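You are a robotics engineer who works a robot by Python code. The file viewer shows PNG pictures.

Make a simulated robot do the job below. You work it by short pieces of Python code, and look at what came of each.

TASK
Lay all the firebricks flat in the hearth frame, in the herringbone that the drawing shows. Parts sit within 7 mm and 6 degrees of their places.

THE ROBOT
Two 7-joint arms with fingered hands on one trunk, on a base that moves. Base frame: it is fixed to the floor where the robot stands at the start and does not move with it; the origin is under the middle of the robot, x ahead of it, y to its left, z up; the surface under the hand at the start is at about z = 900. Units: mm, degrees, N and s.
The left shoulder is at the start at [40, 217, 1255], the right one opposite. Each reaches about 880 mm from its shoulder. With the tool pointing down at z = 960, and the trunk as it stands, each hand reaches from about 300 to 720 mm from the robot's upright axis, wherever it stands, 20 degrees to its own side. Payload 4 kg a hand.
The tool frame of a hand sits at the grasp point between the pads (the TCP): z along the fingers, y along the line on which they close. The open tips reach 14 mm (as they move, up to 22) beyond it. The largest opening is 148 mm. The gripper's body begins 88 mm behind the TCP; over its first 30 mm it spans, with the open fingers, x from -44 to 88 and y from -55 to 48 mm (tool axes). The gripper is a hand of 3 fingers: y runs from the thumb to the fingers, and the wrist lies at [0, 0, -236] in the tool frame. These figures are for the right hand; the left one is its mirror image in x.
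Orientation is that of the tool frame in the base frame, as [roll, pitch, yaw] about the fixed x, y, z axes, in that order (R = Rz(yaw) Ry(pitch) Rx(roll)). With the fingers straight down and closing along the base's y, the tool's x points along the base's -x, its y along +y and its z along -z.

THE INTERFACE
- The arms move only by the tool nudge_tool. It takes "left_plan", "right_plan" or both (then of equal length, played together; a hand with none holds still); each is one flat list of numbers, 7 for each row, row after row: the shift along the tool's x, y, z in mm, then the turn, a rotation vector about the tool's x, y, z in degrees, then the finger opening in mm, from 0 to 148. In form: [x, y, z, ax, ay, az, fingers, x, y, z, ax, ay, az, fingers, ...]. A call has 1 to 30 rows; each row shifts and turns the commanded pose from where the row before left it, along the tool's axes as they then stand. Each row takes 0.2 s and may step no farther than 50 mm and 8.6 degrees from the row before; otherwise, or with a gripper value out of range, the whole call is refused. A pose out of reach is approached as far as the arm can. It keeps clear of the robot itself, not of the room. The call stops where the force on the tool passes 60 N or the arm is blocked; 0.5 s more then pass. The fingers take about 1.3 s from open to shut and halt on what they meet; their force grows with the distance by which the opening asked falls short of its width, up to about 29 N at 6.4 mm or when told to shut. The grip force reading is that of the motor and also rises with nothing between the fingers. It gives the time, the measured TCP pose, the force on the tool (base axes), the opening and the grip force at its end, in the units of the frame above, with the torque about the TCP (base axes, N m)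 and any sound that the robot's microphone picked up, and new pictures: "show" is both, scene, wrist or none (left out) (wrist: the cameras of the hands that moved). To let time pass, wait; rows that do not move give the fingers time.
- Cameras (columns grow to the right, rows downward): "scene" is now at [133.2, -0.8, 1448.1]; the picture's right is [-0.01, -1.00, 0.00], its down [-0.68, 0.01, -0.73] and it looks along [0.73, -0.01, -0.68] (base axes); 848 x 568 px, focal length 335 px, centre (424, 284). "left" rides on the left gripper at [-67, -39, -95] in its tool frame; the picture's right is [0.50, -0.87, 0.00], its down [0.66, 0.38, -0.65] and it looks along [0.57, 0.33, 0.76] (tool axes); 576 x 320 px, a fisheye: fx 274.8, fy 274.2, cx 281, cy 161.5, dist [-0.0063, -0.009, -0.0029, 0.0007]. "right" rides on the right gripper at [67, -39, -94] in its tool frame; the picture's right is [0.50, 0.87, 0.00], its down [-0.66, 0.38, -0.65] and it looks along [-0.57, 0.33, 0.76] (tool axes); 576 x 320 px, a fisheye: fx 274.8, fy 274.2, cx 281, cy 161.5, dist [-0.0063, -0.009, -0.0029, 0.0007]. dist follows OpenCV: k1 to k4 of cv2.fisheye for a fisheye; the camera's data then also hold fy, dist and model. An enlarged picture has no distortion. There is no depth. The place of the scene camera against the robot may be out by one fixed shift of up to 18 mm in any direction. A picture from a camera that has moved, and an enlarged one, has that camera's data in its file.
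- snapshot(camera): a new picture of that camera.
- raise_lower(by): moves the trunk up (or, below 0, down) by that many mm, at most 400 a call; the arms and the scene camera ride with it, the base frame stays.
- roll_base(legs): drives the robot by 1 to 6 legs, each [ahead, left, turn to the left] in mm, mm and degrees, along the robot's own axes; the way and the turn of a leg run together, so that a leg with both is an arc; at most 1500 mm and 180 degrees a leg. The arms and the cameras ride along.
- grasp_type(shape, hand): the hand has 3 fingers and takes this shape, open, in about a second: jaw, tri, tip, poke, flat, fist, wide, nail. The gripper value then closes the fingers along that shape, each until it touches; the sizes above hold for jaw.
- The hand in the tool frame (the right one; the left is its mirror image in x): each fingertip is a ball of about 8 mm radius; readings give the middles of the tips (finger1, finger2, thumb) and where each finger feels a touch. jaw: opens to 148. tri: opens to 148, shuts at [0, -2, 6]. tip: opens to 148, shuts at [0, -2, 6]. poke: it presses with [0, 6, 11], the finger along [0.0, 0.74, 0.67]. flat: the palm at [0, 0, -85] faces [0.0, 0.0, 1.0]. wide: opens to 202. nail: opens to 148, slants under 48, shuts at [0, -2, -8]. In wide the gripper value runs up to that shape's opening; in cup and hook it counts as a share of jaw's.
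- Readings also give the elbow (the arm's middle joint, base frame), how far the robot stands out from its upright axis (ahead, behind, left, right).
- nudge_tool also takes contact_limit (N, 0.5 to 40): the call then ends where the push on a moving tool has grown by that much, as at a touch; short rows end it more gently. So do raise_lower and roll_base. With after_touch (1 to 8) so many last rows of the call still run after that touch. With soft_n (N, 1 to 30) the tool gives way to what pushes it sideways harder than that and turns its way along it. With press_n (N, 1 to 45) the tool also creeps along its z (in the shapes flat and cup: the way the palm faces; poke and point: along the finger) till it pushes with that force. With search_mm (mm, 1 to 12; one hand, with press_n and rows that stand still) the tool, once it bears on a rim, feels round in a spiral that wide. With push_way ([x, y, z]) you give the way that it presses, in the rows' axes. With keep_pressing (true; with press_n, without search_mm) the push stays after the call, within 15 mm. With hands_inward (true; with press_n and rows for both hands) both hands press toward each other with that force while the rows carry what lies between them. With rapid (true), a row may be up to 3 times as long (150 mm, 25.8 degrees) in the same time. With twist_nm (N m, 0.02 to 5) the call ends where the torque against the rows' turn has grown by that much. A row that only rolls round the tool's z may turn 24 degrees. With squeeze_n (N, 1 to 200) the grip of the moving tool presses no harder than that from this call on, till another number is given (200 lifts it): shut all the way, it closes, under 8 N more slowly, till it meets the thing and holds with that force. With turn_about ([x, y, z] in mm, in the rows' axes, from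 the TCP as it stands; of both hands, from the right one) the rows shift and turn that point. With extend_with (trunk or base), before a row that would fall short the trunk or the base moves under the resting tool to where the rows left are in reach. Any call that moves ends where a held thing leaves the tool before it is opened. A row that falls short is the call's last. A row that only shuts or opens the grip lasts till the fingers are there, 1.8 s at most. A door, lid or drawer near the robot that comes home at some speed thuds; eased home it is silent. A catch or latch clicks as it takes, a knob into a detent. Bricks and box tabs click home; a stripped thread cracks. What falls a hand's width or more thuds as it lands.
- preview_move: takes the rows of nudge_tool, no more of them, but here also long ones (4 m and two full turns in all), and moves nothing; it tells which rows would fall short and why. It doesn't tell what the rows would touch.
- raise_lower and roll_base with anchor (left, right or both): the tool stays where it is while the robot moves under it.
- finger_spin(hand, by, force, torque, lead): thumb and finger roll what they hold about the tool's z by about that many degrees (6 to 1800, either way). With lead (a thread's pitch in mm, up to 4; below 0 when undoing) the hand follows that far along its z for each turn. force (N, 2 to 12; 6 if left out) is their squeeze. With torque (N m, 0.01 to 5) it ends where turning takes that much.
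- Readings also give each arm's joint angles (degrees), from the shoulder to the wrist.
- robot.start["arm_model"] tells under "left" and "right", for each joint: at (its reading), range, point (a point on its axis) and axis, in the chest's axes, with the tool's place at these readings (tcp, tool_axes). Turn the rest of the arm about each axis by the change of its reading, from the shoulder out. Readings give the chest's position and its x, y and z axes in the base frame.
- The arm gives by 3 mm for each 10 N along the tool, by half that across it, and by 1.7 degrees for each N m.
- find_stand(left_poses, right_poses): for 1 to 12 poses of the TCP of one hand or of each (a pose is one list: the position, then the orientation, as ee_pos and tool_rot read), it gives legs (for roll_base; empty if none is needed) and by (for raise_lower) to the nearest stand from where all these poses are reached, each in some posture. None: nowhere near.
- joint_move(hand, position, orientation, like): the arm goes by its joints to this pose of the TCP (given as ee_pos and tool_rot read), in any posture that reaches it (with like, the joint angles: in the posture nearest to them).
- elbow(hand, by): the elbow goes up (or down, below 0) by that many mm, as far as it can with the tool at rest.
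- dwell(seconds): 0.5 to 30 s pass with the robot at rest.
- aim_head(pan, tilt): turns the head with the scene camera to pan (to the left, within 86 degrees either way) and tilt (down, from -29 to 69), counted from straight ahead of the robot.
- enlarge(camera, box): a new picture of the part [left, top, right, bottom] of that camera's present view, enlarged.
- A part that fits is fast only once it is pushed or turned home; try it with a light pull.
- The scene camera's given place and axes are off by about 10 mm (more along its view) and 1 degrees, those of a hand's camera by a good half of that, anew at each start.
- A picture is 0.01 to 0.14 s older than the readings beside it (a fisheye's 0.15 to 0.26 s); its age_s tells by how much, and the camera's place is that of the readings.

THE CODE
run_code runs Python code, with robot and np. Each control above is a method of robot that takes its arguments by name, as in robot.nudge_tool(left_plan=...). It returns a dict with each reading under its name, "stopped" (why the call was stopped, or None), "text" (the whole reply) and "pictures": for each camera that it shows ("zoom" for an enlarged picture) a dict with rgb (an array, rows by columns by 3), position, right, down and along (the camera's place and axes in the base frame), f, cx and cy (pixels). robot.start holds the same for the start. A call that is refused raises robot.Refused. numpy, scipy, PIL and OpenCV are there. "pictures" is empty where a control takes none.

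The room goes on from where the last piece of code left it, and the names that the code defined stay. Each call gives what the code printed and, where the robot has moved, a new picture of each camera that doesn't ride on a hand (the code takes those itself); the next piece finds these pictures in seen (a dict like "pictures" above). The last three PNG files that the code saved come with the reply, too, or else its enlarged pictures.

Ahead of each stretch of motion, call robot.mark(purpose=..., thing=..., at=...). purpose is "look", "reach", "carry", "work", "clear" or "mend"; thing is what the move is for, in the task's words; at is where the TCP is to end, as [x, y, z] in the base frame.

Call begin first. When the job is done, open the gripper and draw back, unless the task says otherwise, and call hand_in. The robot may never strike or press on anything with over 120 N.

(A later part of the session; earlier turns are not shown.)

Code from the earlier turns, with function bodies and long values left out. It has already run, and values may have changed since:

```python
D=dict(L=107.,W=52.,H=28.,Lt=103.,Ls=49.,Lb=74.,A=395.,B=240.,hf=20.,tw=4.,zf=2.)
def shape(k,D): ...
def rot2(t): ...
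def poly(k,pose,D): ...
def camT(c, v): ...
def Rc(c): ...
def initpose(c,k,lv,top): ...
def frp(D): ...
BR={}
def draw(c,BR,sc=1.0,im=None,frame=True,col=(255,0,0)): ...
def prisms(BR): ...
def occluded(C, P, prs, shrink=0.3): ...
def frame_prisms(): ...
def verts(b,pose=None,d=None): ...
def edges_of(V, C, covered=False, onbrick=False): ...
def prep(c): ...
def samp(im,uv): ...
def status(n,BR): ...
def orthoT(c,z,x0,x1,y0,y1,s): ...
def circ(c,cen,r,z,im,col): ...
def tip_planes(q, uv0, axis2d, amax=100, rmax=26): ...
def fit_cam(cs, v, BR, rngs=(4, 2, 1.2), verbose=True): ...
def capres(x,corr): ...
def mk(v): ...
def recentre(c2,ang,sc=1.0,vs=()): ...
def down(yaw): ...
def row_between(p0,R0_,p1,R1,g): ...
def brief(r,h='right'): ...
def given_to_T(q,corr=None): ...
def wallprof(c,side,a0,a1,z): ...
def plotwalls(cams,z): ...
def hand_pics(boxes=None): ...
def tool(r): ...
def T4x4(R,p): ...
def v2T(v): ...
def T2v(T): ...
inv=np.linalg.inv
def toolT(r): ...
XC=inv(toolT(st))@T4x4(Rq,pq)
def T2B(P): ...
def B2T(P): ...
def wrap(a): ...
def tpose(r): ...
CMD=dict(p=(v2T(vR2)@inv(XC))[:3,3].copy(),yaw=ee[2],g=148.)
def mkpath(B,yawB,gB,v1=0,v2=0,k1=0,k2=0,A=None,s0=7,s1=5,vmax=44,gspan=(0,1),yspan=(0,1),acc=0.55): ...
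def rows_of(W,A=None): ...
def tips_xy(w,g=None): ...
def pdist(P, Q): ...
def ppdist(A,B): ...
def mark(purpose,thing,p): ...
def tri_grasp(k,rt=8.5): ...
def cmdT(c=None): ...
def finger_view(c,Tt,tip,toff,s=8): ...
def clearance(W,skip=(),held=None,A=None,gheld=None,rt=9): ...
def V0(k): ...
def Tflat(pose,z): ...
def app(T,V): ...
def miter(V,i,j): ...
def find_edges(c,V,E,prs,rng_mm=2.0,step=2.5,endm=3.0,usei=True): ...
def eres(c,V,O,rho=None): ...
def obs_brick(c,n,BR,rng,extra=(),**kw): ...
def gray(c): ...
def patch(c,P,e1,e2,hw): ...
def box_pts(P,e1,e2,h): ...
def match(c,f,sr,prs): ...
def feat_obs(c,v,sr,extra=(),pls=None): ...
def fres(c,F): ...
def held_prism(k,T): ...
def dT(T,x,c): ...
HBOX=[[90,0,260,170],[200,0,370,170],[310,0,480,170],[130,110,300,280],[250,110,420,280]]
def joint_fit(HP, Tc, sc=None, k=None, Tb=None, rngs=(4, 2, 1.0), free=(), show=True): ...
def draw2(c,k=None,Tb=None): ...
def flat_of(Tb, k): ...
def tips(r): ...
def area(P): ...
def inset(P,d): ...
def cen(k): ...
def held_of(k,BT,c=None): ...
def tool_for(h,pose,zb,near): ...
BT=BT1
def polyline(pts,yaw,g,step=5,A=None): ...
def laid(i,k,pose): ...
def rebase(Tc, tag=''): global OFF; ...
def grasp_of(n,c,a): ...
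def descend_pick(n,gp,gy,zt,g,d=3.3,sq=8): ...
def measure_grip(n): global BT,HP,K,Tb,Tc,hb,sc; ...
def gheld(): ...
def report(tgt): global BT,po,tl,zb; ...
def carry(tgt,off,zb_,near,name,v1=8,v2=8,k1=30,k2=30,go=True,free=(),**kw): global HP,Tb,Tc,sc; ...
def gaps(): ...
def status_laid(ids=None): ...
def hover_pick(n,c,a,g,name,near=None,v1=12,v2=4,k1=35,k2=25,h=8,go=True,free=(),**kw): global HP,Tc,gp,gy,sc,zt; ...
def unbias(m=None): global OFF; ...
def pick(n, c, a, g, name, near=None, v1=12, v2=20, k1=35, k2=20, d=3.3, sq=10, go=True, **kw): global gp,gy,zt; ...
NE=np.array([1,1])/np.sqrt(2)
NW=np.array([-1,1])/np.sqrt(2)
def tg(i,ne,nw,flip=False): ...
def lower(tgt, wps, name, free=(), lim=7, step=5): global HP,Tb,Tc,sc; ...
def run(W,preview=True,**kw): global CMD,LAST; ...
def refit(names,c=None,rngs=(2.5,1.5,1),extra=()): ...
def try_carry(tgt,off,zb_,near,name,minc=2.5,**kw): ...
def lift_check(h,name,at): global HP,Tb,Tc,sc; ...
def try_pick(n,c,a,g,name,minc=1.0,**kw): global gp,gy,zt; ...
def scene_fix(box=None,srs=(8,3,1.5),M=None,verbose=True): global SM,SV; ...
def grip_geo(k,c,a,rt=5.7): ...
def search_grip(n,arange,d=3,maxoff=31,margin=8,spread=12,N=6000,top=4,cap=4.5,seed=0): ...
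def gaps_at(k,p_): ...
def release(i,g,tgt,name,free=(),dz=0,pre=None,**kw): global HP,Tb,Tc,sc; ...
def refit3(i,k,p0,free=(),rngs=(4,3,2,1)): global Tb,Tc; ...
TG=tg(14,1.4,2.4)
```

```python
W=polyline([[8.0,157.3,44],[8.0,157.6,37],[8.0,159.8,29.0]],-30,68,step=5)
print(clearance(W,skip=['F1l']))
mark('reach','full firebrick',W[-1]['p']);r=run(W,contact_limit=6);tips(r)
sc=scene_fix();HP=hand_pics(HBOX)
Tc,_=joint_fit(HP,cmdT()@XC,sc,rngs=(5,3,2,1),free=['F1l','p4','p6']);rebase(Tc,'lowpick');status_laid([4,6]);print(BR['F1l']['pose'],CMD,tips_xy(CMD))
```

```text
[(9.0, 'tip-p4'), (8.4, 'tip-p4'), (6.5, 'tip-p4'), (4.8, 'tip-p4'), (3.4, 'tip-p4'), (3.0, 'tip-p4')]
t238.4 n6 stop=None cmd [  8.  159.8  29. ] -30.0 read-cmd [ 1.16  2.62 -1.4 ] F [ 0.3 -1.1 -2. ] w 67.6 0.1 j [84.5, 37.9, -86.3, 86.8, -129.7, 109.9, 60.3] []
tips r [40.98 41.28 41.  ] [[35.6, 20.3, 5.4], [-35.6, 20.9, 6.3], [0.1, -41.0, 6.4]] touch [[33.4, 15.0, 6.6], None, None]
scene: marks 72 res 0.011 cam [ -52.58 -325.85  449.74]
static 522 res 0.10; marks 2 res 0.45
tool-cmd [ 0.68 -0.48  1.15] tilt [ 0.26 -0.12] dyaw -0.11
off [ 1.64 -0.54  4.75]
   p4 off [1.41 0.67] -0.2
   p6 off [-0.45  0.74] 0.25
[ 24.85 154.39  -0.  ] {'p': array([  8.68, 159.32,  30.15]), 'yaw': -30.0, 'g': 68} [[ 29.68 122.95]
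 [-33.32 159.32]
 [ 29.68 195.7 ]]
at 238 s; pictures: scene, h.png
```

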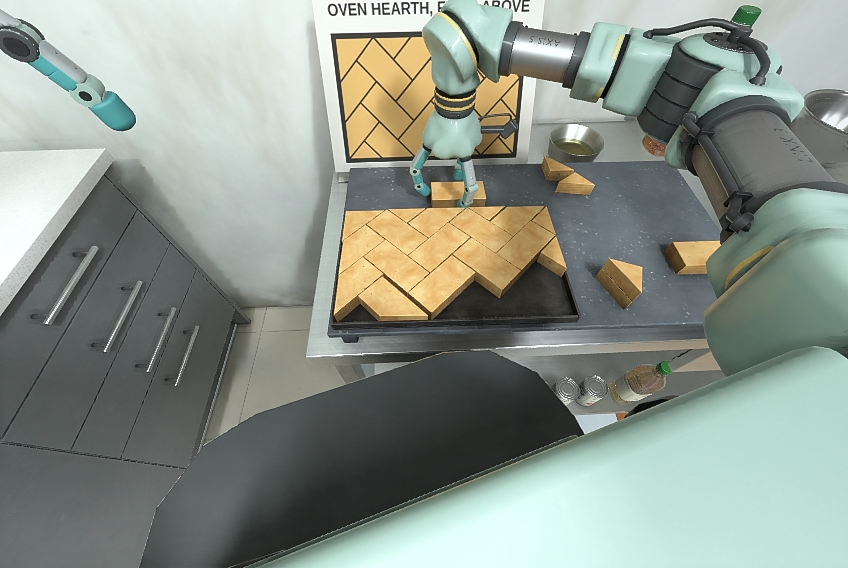

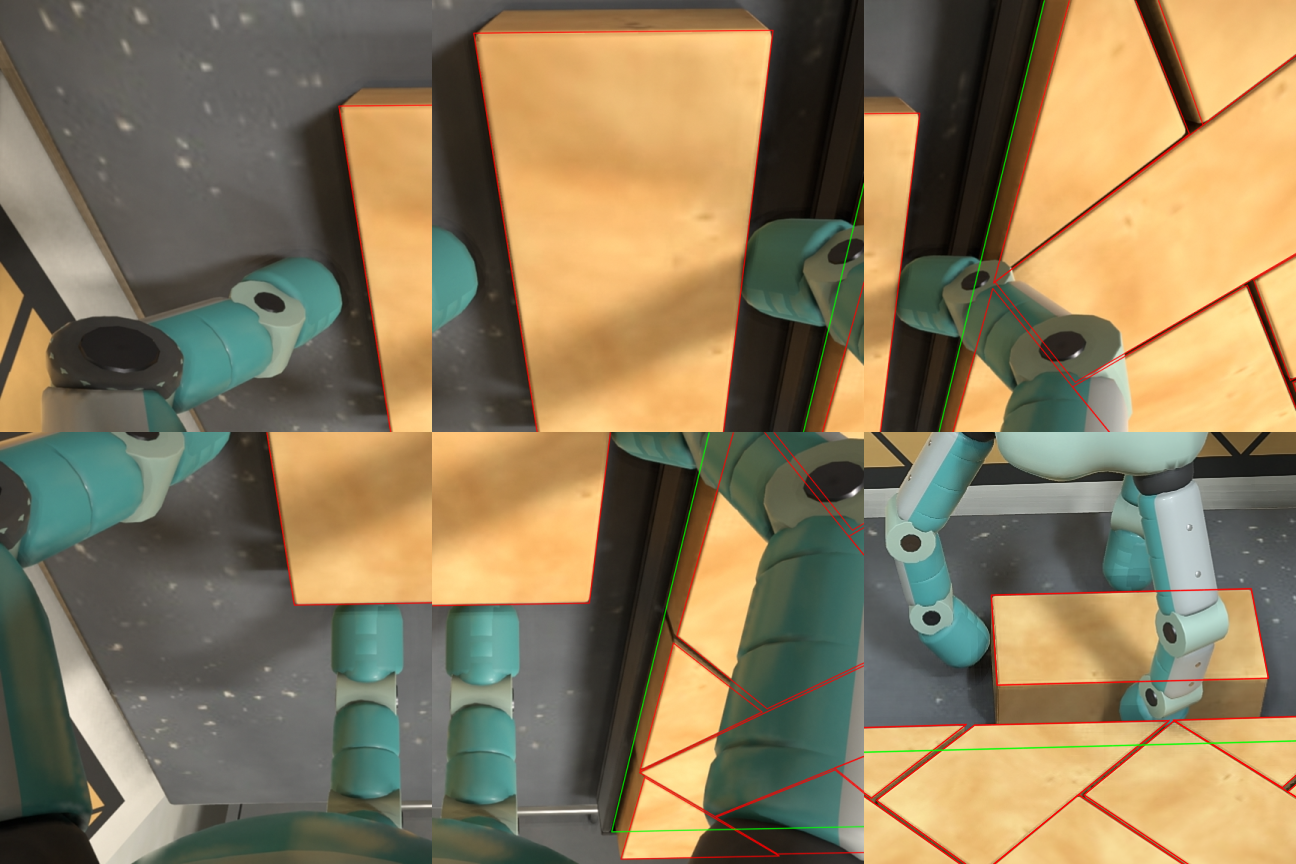

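```python
p_=CMD['p'].copy()
W=[dict(p=p_+[0.2,-1.7,-1.5],yaw=-30.,g=63.),dict(p=p_+[0.2,-3.2,-1.5],yaw=-30.,g=58.),dict(p=p_+[0.2,-3.2,-1.5],yaw=-30.,g=0.)]
mark('reach','full firebrick',W[-1]['p']);r=run(W,squeeze_n=10);tips(r);measure_grip('F1l');print(inv(BT)[:3,3])
```

```text
t239.6 n3 stop=None cmd [  8.88 156.12  28.65] -30.0 read-cmd [-1.29  4.25 -3.15] F [-0.8  1.2  2.4] w 55.2 10.6 j [84.3, 38.1, -86.2, 87.5, -129.9, 109.7, 60.9] []
tips r [34.63 33.43 34.01] [[29.7, 17.8, 5.2], [-28.9, 16.8, 4.6], [0.9, -34.0, 4.7]] touch [[27.8, 13.2, 5.2], [-24.8, 12.1, 5.2], [2.8, -29.3, 4.8]]
scene: marks 69 res 0.012 cam [ -52.81 -325.68  449.77]
static 230 res 0.08; marks 3 res 0.83; held: hand 212 res 0.04 scene 155 res 0.05
tool-cmd [-0.97  2.1  -1.8 ] tilt [ 0.23 -0.37] dyaw 0.02
brick moved [3.46 3.66] 1.84 z -0.59 tilt [-0.   -0.03] depth 3.74
off [0.68 1.56 2.95]
[-20.39   0.83  27.45]
at 240 s; pictures: scene, h.png
```

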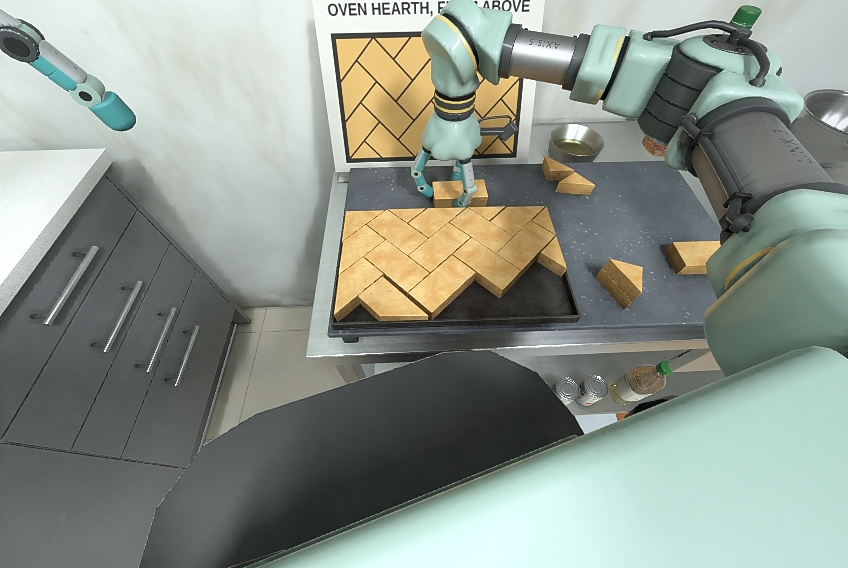

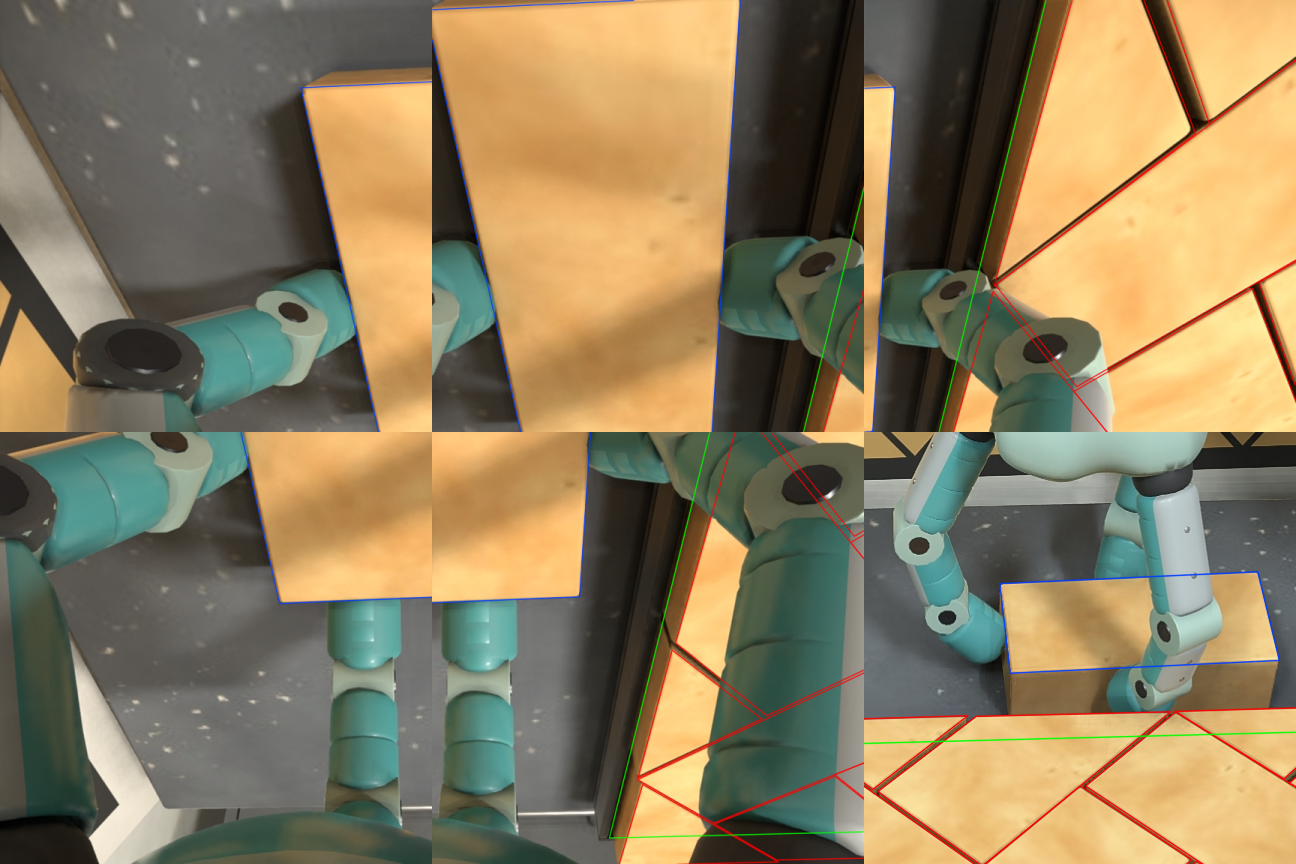

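```python
refit(['p12','p13','p14','p18']);status_laid([12,13,14,18])
TG=tg(21,2.4,2.45,True);print(gaps_at('F',TG));o1=np.array([-0.3,-4.6])
unbias(np.array([0.8,1.4,4.0]))
h=held_of(K,BT);P,y=tool_for(h,TG+np.r_[o1,0],35,15)
W=mkpath(P,y,0,v1=30,v2=8,k1=28,k2=28,yspan=(0.05,0.92))
print(P,y,robot.preview_move(right_plan=rows_of(W+[dict(W[-1],p=W[-1]['p']+[0,0,-16])]))['text'])
print([ (j['range']) for j in robot.start['arm_model']['right']['joints']] if 'joints' in robot.start['arm_model']['right'] else robot.start['arm_model']['right'])
```

```text
p12 193 res 0.13 moved [-0.01 -0.06] 0.22
p13 122 res 0.02 moved [-0.12 -0.02] 0.17
p14 138 res 0.05 moved [-0.2  -0.26] 0.06
p18 246 res 0.08 moved [ 0.08 -0.03] -0.1
   p13 off [-0.72  1.1 ] -0.16
   p12 off [0.65 2.28] -0.24
   p18 off [0.45 2.65] -0.86
   p14 off [0.43 1.23] 0.11
{'p13': 0.39, 'p12': 0.17, 'p14': 0.23, 'R': 1.14, 'F': 4.54}
[108.52 -68.07  62.53] 13.197770012630059 every row is in reach
right fingertips at the last pose, as now bent (base frame): [[415.0, 17.0, 995.0], [420.0, 75.0, 995.0], [469.0, 43.0, 995.0]]
{'at': [111.72, 35.07, -70.18, 117.64, -110.95, 138.9, 127.98], 'range': [[-66.0, 170.0], [-23.0, 147.0], [-147.0, 147.0], [2.0, 144.0], [-164.0, 164.0], [-164.0, 164.0], [-172.0, 172.0]], 'point': [[34.8, -146.7, 0.9], [34.8, -216.8, 0.9], [118.0, -279.8, 34.4], [323.4, -403.5, 128.2], [347.0, -323.8, 171.6], [343.1, -144.6, 231.2], [343.5, -144.5, 176.2]], 'axis': [[0.0, -1.0, -0.0002], [0.3739, 0.0002, -0.9275], [0.7591, -0.5746, 0.3059], [-0.5324, -0.2777, 0.7997], [-0.0204, 0.9486, 0.3158], [-0.5297, 0.6832, -0.5027], [0.0061, 0.0011, -1.0]], 'slides': [False, False, False, False, False, False, False], 'tcp': [344.6, -144.3, -4.4], 'tool_axes': [[-1.0, 0.0003, -0.0061], [0.0003, 1.0, 0.0011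], [0.0061, 0.0011, -1.0]]}
at 240 s; pictures: scene
```

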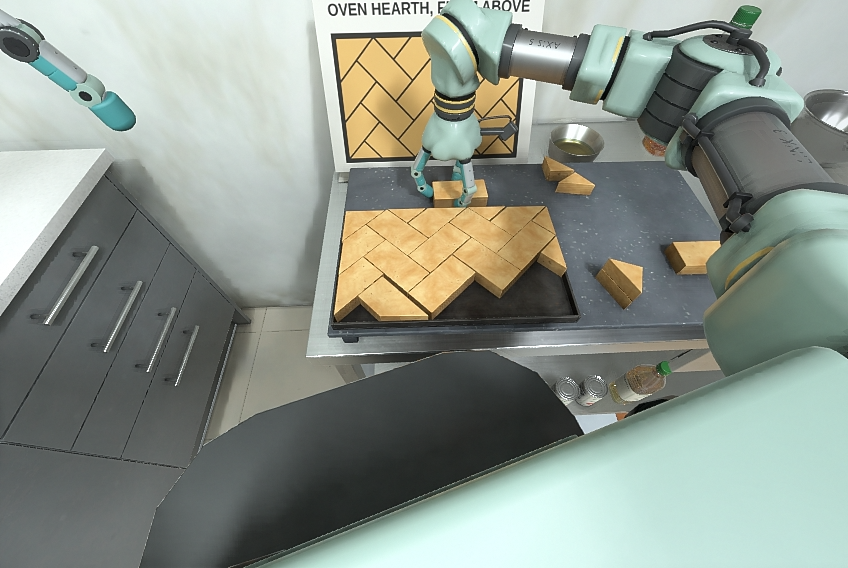

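```python
W=mkpath([30,128,78],-20,0,v1=30,k1=14,s1=14);print(clearance(W,held=h,gheld=gheld()))
mark('carry','full firebrick',P);r=run(W);tips(r)
p_before=tpose(r)
rb=robot.roll_base(legs=[[-50,0,0]]);print(rb['stopped']);print(rb['text'][:900])
p_after=tpose(rb);print(p_before,p_after)
```

```text
[(7.7, 'tip-p4'), (13.2, 'tip-p4'), (20.8, 'tip-p4'), (17.0, 'brick-p4'), (18.1, 'brick-p4')]
t241.3 n5 stop=None cmd [ 30. 128.  78.] -20.0 read-cmd [ 1.39  2.19 -3.4 ] F [ 0.2  0.1 -2.6] w 54.8 10.1 j [90.4, 43.8, -87.1, 97.7, -126.8, 113.7, 53.3] []
tips r [35.56 31.84 34.01] [[31.4, 16.7, 6.1], [-27.7, 15.7, 5.1], [0.9, -34.0, 4.7]] touch [[27.9, 12.4, 5.6], [-23.2, 13.2, 4.9], [3.3, -29.3, 5.1]]
None
time_s: 243.2
left_ee_pos: [487.4, 498.6, 1268.3]
left_tool_rot: [-180.0, -0.3, -179.8]
left_force: [-0.4, -0.7, -0.6]
left_torque: [0.03, -0.01, -0.01]
left_gripper_width: 148.1
left_gripper_force: 0.1
left_shape: jaw
left_fingertips: [[-70.9, 41.3, 6.3], [71.1, 41.4, 5.9], [0.0, -81.7, 5.9]]
left_joint angles: [127.5, 40.6, -93.3, 104.9, -102.8, 128.7, -68.8]
left_elbow: [351.1, 736.6, 1428.2]
right_ee_pos: [595.7, 63.5, 1029.9]
right_tool_rot: [179.7, -0.1, -126.6]
right_force: [0.2, 0.8, -1.8]
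right_torque: [0.04, 0.02, 0.01]
right_gripper_width: 54.8
right_gripper_force: 9.8
right_shape: jaw
right_fingertips: [[31.4, 16.7, 6.1], [-27.7, 15.7, 5.1], [0.9, -34.0, 4.7]]
right_touch: [[27.9, 12.1, 5.5], [-23.0, 12.3, 4.6], [2.3, -29.9, 4.5]]
right_joint angles: [90.3, 43.8, -87.1, 97.7, -126.8, 113.7, 53.3]
right_elbow: [402.7, -144.9, 1253.7]
trunk travel left (down, up): [-421.0, 84.0
(array([ 31.39, 130.19,  74.6 ]), array([ -0.2,   0. , -19.7])) (array([45.54, 83.59, 74.4 ]), array([ -0.3,  -0.1, -19.7]))
at 243 s; pictures: scene
```

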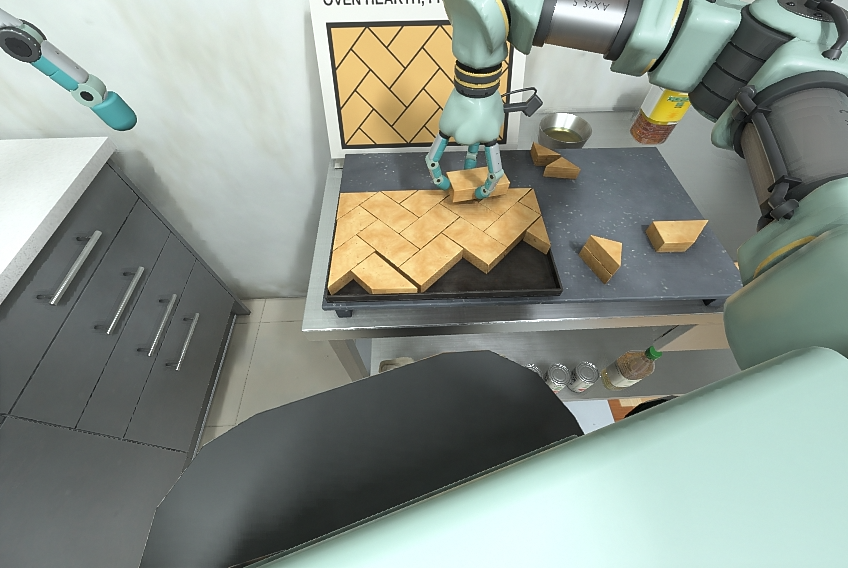

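```python
LAST=rb;CMD['p']=CMD['p']+(p_after[0]-p_before[0]);CMD['yaw']+=p_after[1][2]-p_before[1][2]
SBOX=[305,20,750,330]
sc=scene_fix();HP=hand_pics(HBOX)
Tc,Tb=joint_fit(HP,cmdT()@XC,sc,K,cmdT()@BT,rngs=(6,4,2,1));report(TG);rebase(Tc,'rolled')
B0={n:b['pose'].copy() for n,b in BR.items()}
refit(['p12','p14','p18','p16','p15','p10','T4','S4u','S2l','S3l']);status_laid([12,14,18,16,15,10])
```

```text
scene: marks 71 res 0.017 cam [ -38.72 -370.92  449.66]
static 490 res 0.09; marks 3 res 0.22; held: hand 136 res 0.08 scene 192 res 0.05
tool-cmd [ 0.79 -0.17 -1.84] tilt [ 0.12 -0.04] dyaw 0.35
brick-target [-57.47 134.97] -32.75 bottom 46.59 tilt [ 2.14 -0.18] slip [ 0.97 -0.95  1.88] tcp z 75.96
off [1.59 1.23 2.16]
p12 184 res 0.13 moved [0.07 0.11] 0.03
p14 138 res 0.04 moved [0.   0.03] -0.02
p18 247 res 0.08 moved [0.01 0.09] 0.04
p16 176 res 0.04 moved [-0.03  0.06] -0.03
p15 173 res 0.06 moved [ 0.02 -0.24] 0.06
p10 144 res 0.06 moved [ 0.04 -0.11] 0.11
T4 237 res 0.09 moved [-0.2  -0.04] 0.08
S4u 118 res 0.09 moved [0.17 0.61] 0.39
S2l 145 res 0.08 moved [-0.26 -0.92] 0.41
S3l 158 res 0.11 moved [-0.04  0.05] 0.02
   p12 off [0.72 2.39] -0.22
   p10 off [0.99 2.89] -0.38
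   p15 off [1.37 3.5 ] 0.17
   p18 off [0.45 2.74] -0.82
   p16 off [-2.62  0.33] -1.06
   p14 off [0.43 1.26] 0.1
at 243 s; pictures: h.png
```

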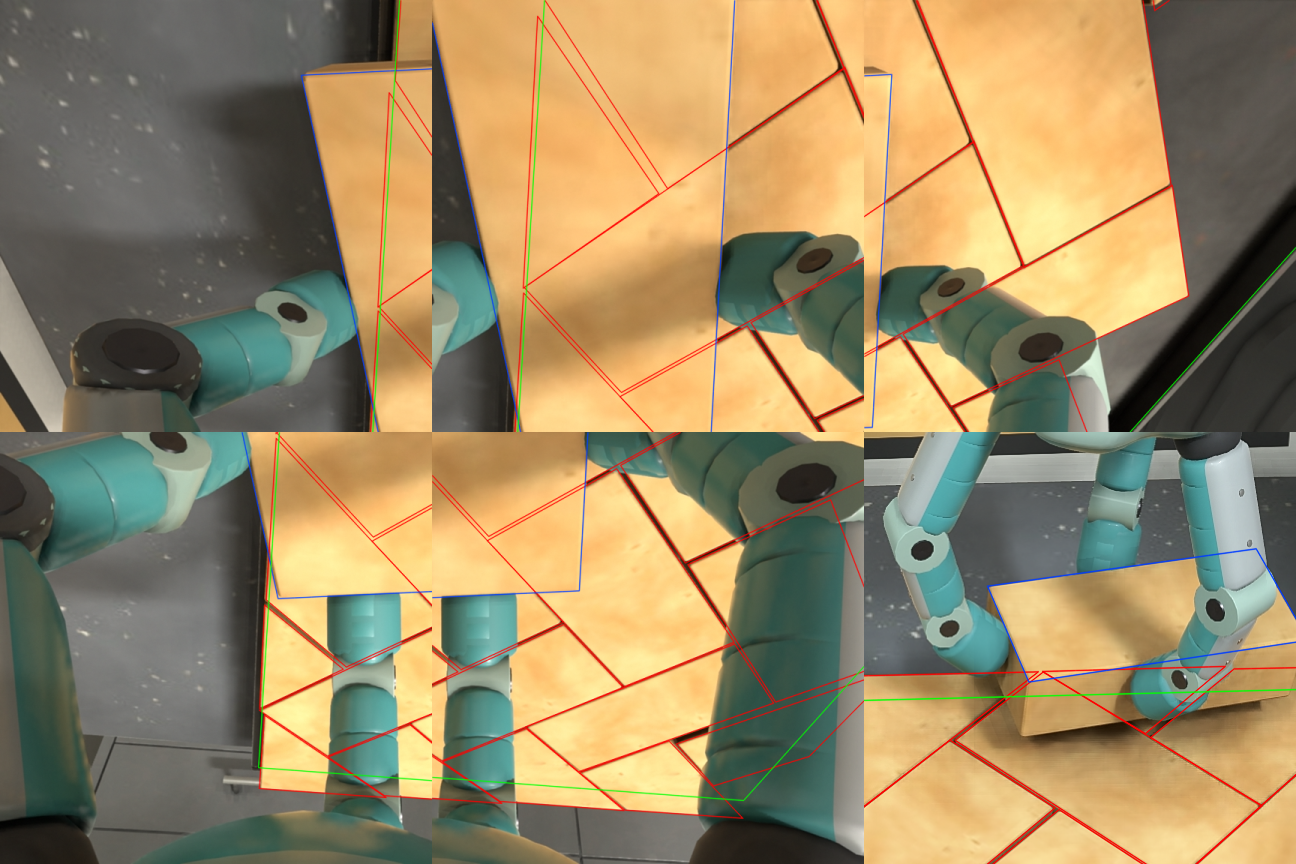

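```python
unbias(np.array([1.2,1.4,3.2]))
print(try_carry(TG,o1,36,15,'full firebrick',v1=0,v2=5,k1=12,k2=18,s0=14,free=['p12','p13','p14']))
```

```text
8 yaw 13.1 [(20.1, 'brick-p11'), (24.5, 'brick-p11'), (26.0, 'brick-p11'), (25.5, 'brick-p12'), (23.3, 'brick-p12'), (19.9, 'brick-p12'), (14.5, 'brick-p12'), (7.5, 'brick-p12')]
t245.3 n8 stop=None cmd [107.77 -69.19  65.41] 13.1 read-cmd [ 3.11  0.71 -3.21] F [-0.1  0.3 -2.1] w 54.8 10.0 j [89.4, 60.2, -88.1, 134.9, -125.3, 111.0, 42.4] []
tips r [34.87 31.08 34.01] [[30.1, 17.6, 6.2], [-27.0, 15.4, 5.1], [0.9, -34.0, 4.7]] touch [[28.0, 12.6, 7.2], [-22.9, 12.1, 5.3], [3.0, -29.9, 4.7]]
scene: marks 59 res 0.013 cam [ -37.5  -373.38  450.  ]
static 256 res 0.10; marks 1 res 0.07; held: hand 206 res 0.05 scene 132 res 0.03
tool-cmd [ 1.27 -0.59 -0.46] tilt [-0.33  0.14] dyaw 0.21
brick-target [ 1.22 -4.91] 0.01 bottom 35.92 tilt [1.86 1.  ] slip [ 0.43 -0.09 -0.43] tcp z 64.95
off [2.47 0.81 2.74]
gaps {'p13': 4.76, 'p12': 4.39, 'p14': 3.26, 'R': -0.07, 'F': -0.37}
   p13 off [-0.73  1.11] -1.37
   p12 off [0.71 2.11] -0.14
   p14 off [0.75 1.51] -0.06
True
at 245 s; pictures: scene, h.png
```

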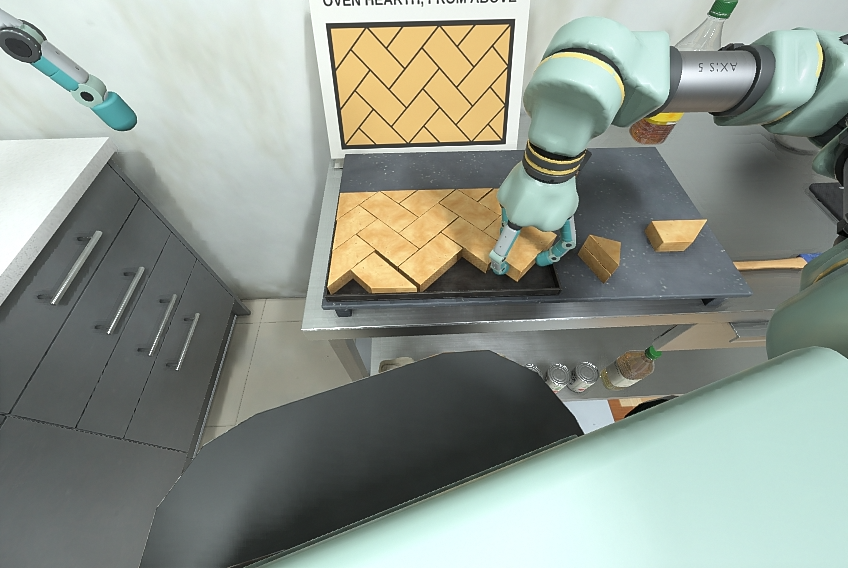

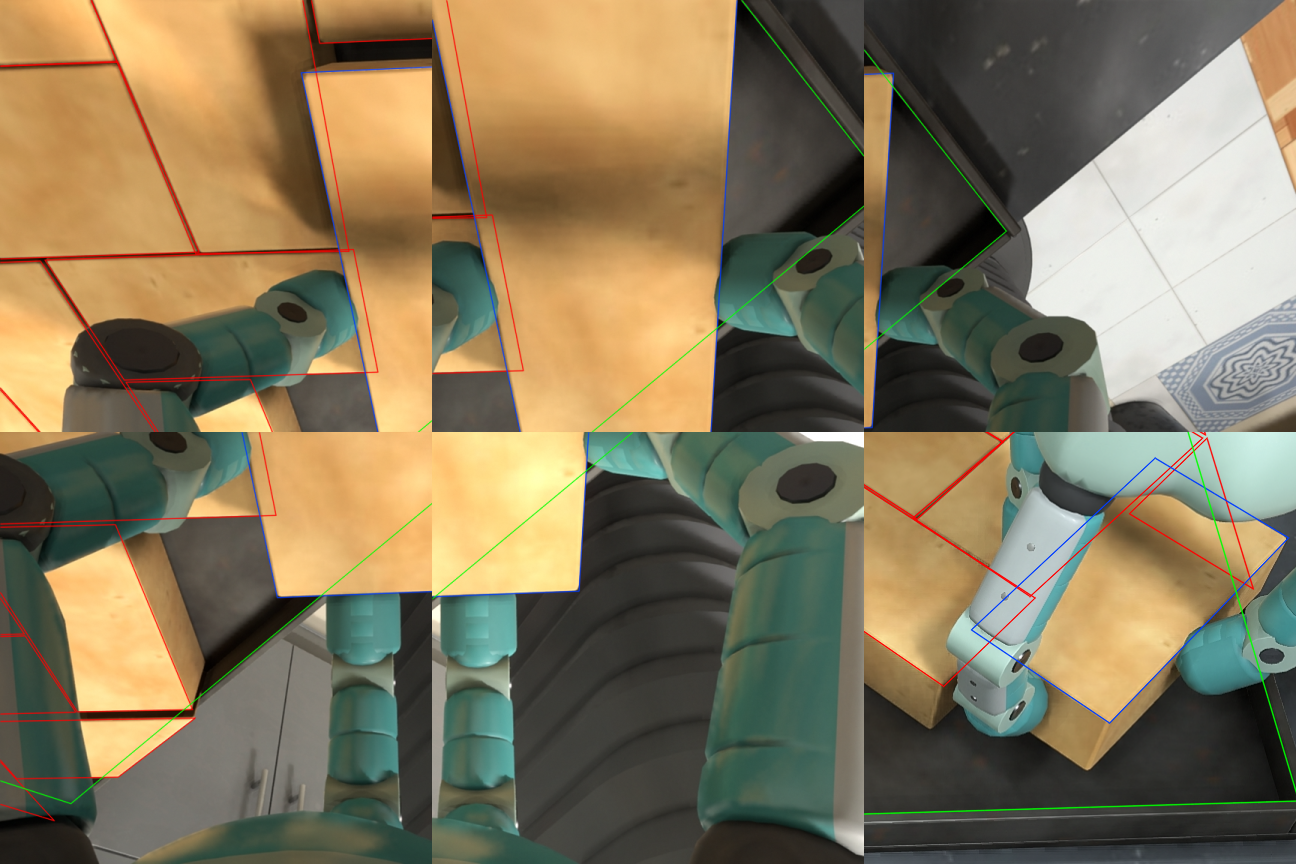

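```python
lower(TG,[([-0.8,-4],62),([-0.8,-3.6],55),([-0.8,-1.0],50.5),([-0.7,0.4],48.0)],'full firebrick',free=['p12','p13','p14'],lim=8)
```

```text
t247.1 n6 stop=None cmd [107.11 -64.47  48.  ] 13.1 read-cmd [ 1.17  1.05 -1.3 ] F [ 0.6 -1.1 -1.5] w 53.8 9.9 j [87.2, 59.5, -89.0, 133.6, -127.2, 109.3, 42.7] []
tips r [34.87 31.08 35.01] [[30.1, 17.6, 6.2], [-27.0, 15.4, 5.1], [-1.0, -35.0, 6.1]] touch [[26.5, 12.8, 5.9], [-23.5, 12.3, 4.6], [2.7, -29.6, 5.9]]
scene: marks 61 res 0.017 cam [ -37.27 -373.75  450.05]
static 268 res 0.09; marks 1 res 0.20; held: hand 208 res 0.05 scene 133 res 0.05
tool-cmd [-0.78 -0.31  0.54] tilt [-0.   -0.27] dyaw 0.22
brick-target [-1.17 -0.02] -0.16 bottom 19.41 tilt [1.67 1.47] slip [0.21 0.04 0.08] tcp z 48.54
off [1.7  0.49 3.28]
gaps {'p13': 0.41, 'p12': -0.22, 'p14': 1.6, 'R': 2.27, 'F': 4.57}
   p13 off [-1.16  1.72] -2.62
   p12 off [0.29 2.59] 0.02
   p14 off [0.32 2.22] 0.2
at 247 s; pictures: scene, h.png
```

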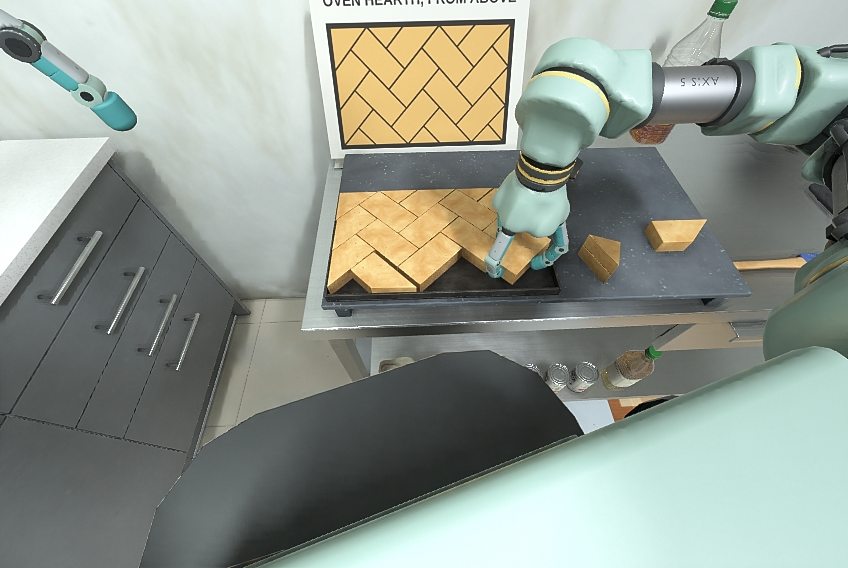

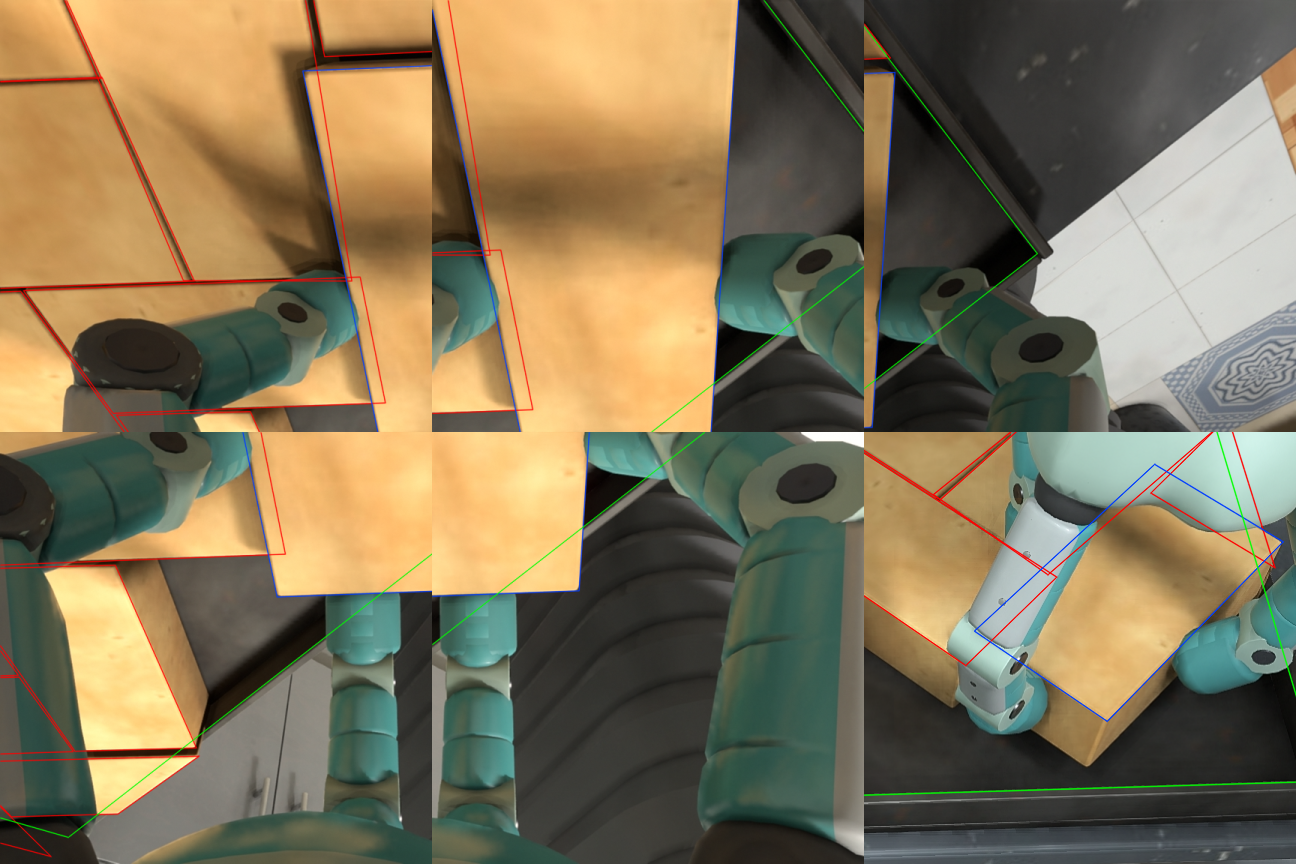

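```python
BR['p13']['pose']=B0['p13'].copy()
release(21,68,TG,'full firebrick',free=['p12','p14'])
```

```text
t248.3 n1 stop=None cmd [106.34 -64.78  48.54] 13.1 read-cmd [ 0.33  1.19 -1.14] F [-0.1 -0.6  0.3] w 67.8 0.0 j [87.3, 59.5, -89.0, 133.7, -127.2, 109.4, 42.7] []
tips r [40.85 41.04 40.7 ] [[36.0, 19.3, 5.8], [-35.2, 21.1, 6.2], [0.4, -40.7, 6.2]] touch None
scene: marks 59 res 0.014 cam [ -37.58 -373.7   450.05]
static 355 res 0.10; marks 1 res 0.30; held: hand 228 res 0.04 scene 177 res 0.09
tool-cmd [-0.41  0.42  0.49] tilt [-0.02 -0.01] dyaw 0.31
fell 15.3 shift [-0.01 -1.49] -0.64 z 4.1 tilt [0.06 0.03]
off [1.28 0.91 3.77]
   p12 off [0.23 2.77] 0.01
   p14 off [0.31 2.61] -0.19
   p21 off [-1.22  1.92] -0.8
at 248 s; pictures: scene, h.png
```

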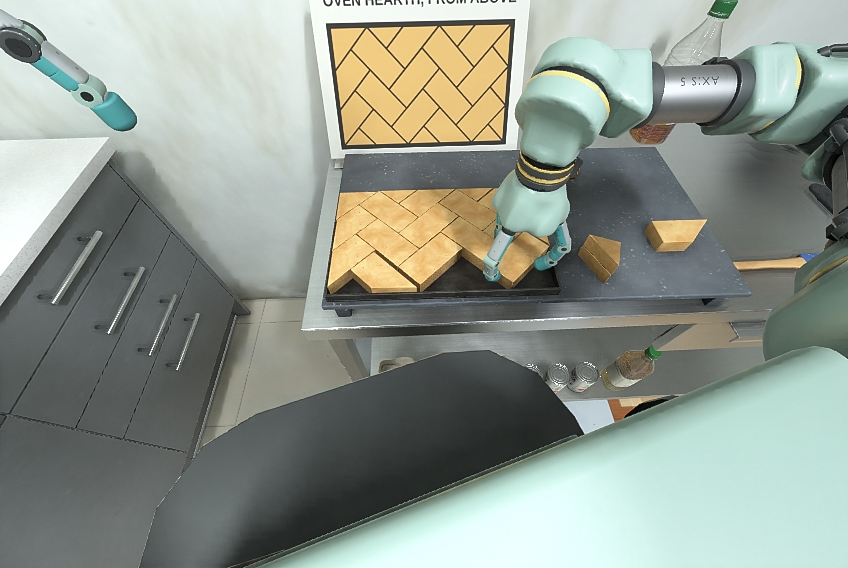

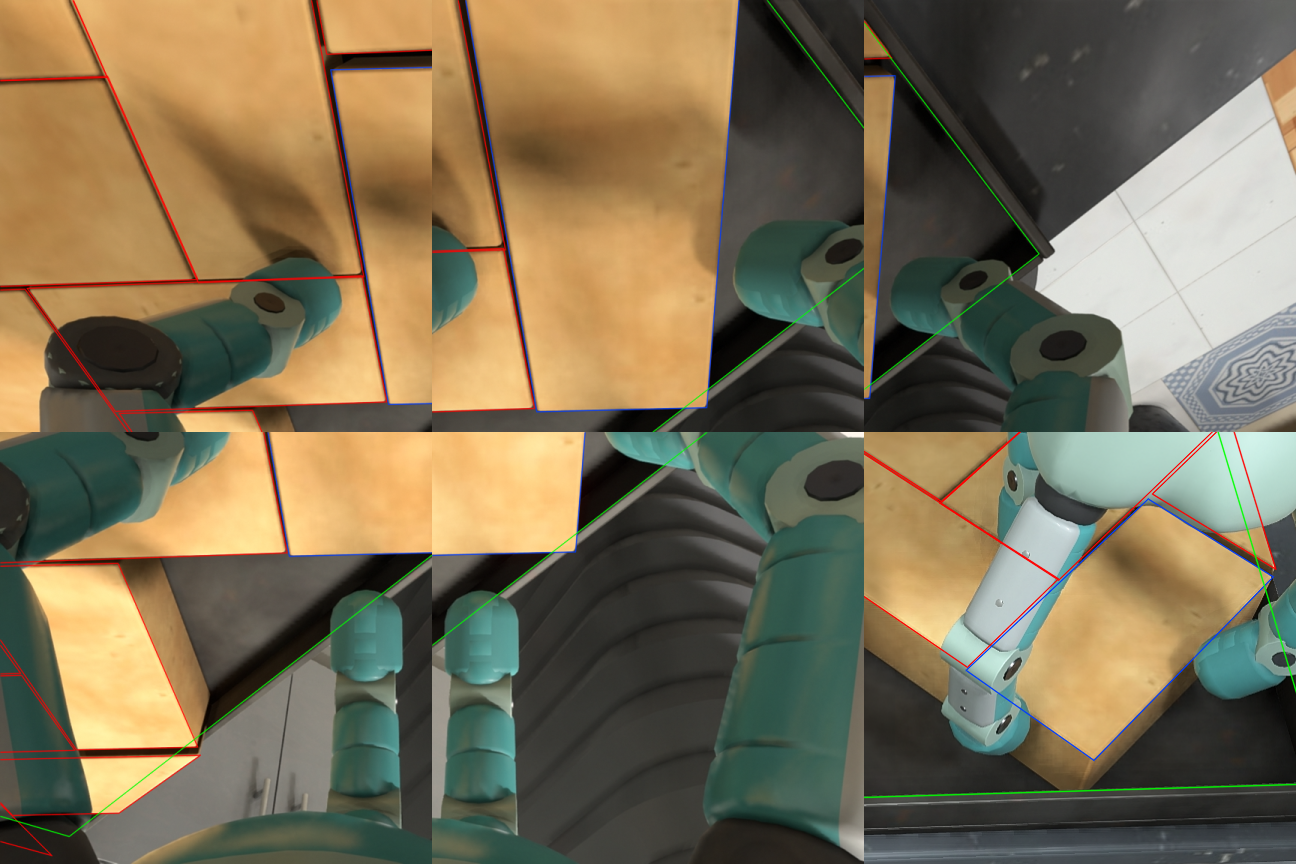

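```python
OFFM=np.array([1.2,1.8,2.6])
print(try_pick('T4',[-24.5,24.2],-120,70,'cut firebrick',near=-30,k1=50,k2=60,v1=14,v2=28,d=2.8))
```

```text
15 yaw -29.9 [(6.7, 'tip-p12'), (17.7, 'tip-p12'), (30.9, 'tip-p13'), (41.1, 'tip-p21'), (38.9, 'tip-S4u'), (33.4, 'tip-S4u'), (34.5, 'tip-S4u'), (33.0, 'tip-S4u'), (33.0, 'tip-S4u'), (40.0, 'tip-S4u'), (35.9, 'tip-T4'), (21.4, 'tip-T4'), (9.1, 'tip-T4'), (4.2, 'tip-T4'), (4.0, 'tip-T4')] at grip: others [(57.7, 'tip-S4u')] own [13.  18.5 13. ]
t252.2 n15 stop=None cmd [390.49  -5.75  28.39] -29.9 read-cmd [ 1.86  1.88 -2.79] F [0.5 0.6 0.1] w 69.7 0.0 j [85.3, 92.5, -91.4, 106.2, -122.9, 101.2, 28.9] []
t253.7 n1 stop=None cmd [390.49  -5.75  28.39] -29.9 read-cmd [ 1.32  1.61 -1.89] F [-0.  -0.3 -0.1] w 53.2 9.7 j [85.3, 92.4, -91.4, 106.1, -122.9, 101.3, 29.0] []
tips r [34.25 28.55 36.4 ] [[29.5, 17.4, 4.6], [-25.1, 13.6, 4.9], [-0.6, -36.4, 4.8]] touch [[26.0, 12.2, 5.0], [-19.9, 11.0, 3.8], [3.3, -30.2, 5.0]]
scene: marks 77 res 0.015 cam [ -36.35 -374.29  450.08]
static 58 res 0.09; marks 19 res 0.27; held: hand 236 res 0.04 scene 169 res 0.05
tool-cmd [-0.51 -1.12 -0.21] tilt [0.44 0.57] dyaw 0.3
brick moved [ 0.02 -0.48] 0.18 z 0.51 tilt [ 0.13 -0.1 ] depth 3.52
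off [0.69 0.68 2.39]
True
at 254 s; pictures: scene, h.png
```

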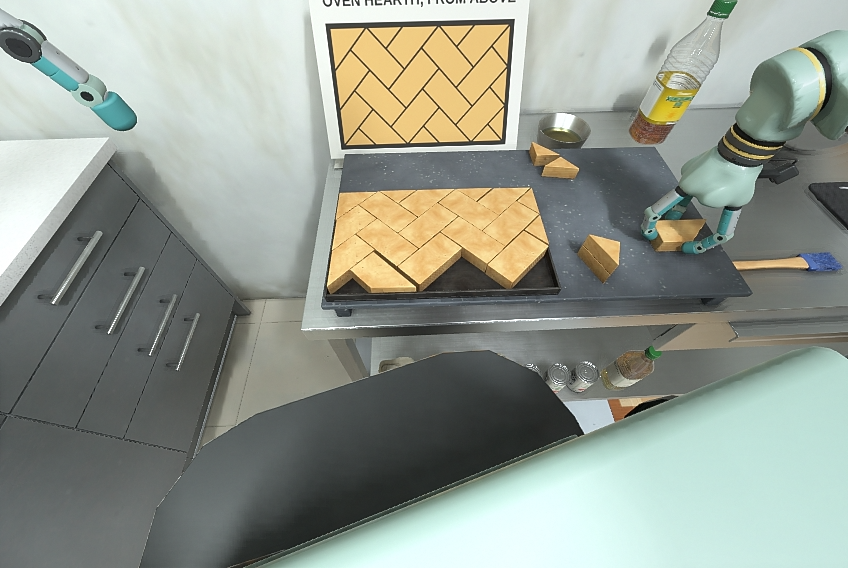

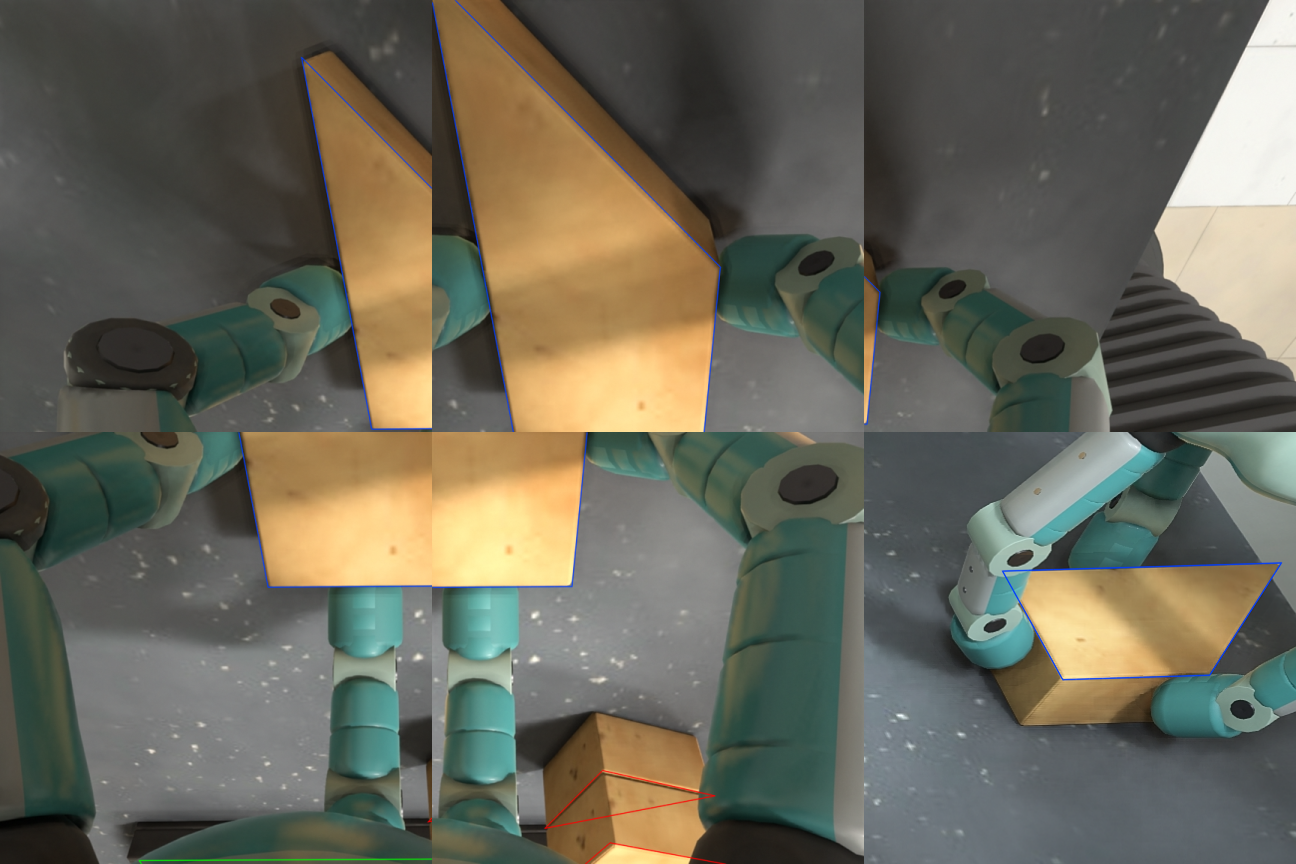

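```python
refit(['p12','p13','p14','p18','p21']);status_laid([12,13,14,18,21])
for ne,nw in[(0,0),(-0.5,0.5),(1.5,2.5),(2.6,2.8)]: print(ne,nw,(ne*NE+nw*NW).round(1),gaps_at('B',tg(20,ne,nw)))
```

```text
p12 151 res 0.11 moved [0.11 0.17] -0.01
p13 89 res 0.01 moved [-0.31  0.41] 0.06
p14 94 res 0.03 moved [-0.09 -0.63] 0.17
p18 240 res 0.08 moved [-0.29  0.37] 0.03
p21 279 res 0.07 moved [0.1  0.08] -0.03
   p13 off [-1.03  1.51] -0.09
   p12 off [0.34 2.94] 0.0
   p18 off [0.16 3.11] -0.8
   p14 off [0.22 1.98] -0.03
   p21 off [-1.12  2.  ] -0.83
0 0 [0. 0.] {'p12': 3.88, 'p18': 2.96, 'p21': 1.84, 'F': 0.75}
-0.5 0.5 [-0.7  0. ] {'p12': 4.38, 'p18': 2.47, 'p21': 2.34, 'F': 0.75}
1.5 2.5 [-0.7  2.8] {'p12': 2.38, 'p18': 0.44, 'p21': 0.35, 'F': 3.58}
2.6 2.8 [-0.1  3.8] {'p12': 1.28, 'p18': 0.13, 'p21': -0.74, 'F': 4.57}
at 254 s; pictures: none, as the robot has not moved
```

```python
TG=tg(20,2.6,2.7);o1=np.array([-0.8,-4.4])
unbias(np.array([1.4,0.9,3.4]))
print(try_carry(TG,o1,35,-75,'cut firebrick',v1=36,v2=8,k1=62,k2=55,free=['p12','p18','p21']))
```

```text
15 yaw -74.9 [(66.0, 'tip-S4u'), (69.0, 'tip-S4u'), (71.9, 'tip-S4u'), (57.8, 'brick-S4u'), (30.3, 'brick-S4u'), (27.5, 'brick-S4u'), (31.5, 'brick-S4u'), (33.4, 'brick-S4u'), (32.7, 'brick-S4u'), (46.1, 'brick-S4u'), (43.1, 'brick-p12'), (35.6, 'brick-p12'), (25.7, 'brick-p12'), (13.9, 'brick-p18'), (6.4, 'brick-p18')]
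t257.8 n15 stop=None cmd [ 34.06 -71.54  62.77] -74.9 read-cmd [ 2.13  0.85 -2.67] F [ 0.4  0.2 -1.5] w 52.8 10.3 j [82.3, 46.2, -80.1, 131.1, -131.6, 119.0, 135.7] []
tips r [34.25 27.05 36.4 ] [[29.5, 17.4, 4.6], [-23.5, 13.4, 4.4], [-0.6, -36.4, 4.8]] touch [[26.4, 12.2, 4.3], [-19.3, 10.9, 4.7], [2.9, -30.8, 4.9]]
scene: marks 72 res 0.017 cam [ -38.14 -373.36  452.32]
static 693 res 0.08; marks 0; held: hand 223 res 0.08 scene 188 res 0.14
tool-cmd [ 1.07 -1.09 -0.39] tilt [ 0.09 -0.42] dyaw 0.45
brick-target [ 1.36 -6.19] 0.76 bottom 34.0 tilt [ 2.04 -1.01] slip [ 0.94 -0.79  0.69] tcp z 62.38
off [ 2.47 -0.19  3.01]
gaps {'p12': 4.74, 'p18': 5.16, 'p21': 1.77, 'F': -1.84}
   p12 off [0.3  3.09] 0.07
   p18 off [0.25 3.19] -1.01
   p21 off [-1.21  1.86] -0.82
True
at 258 s; pictures: scene, h.png
```

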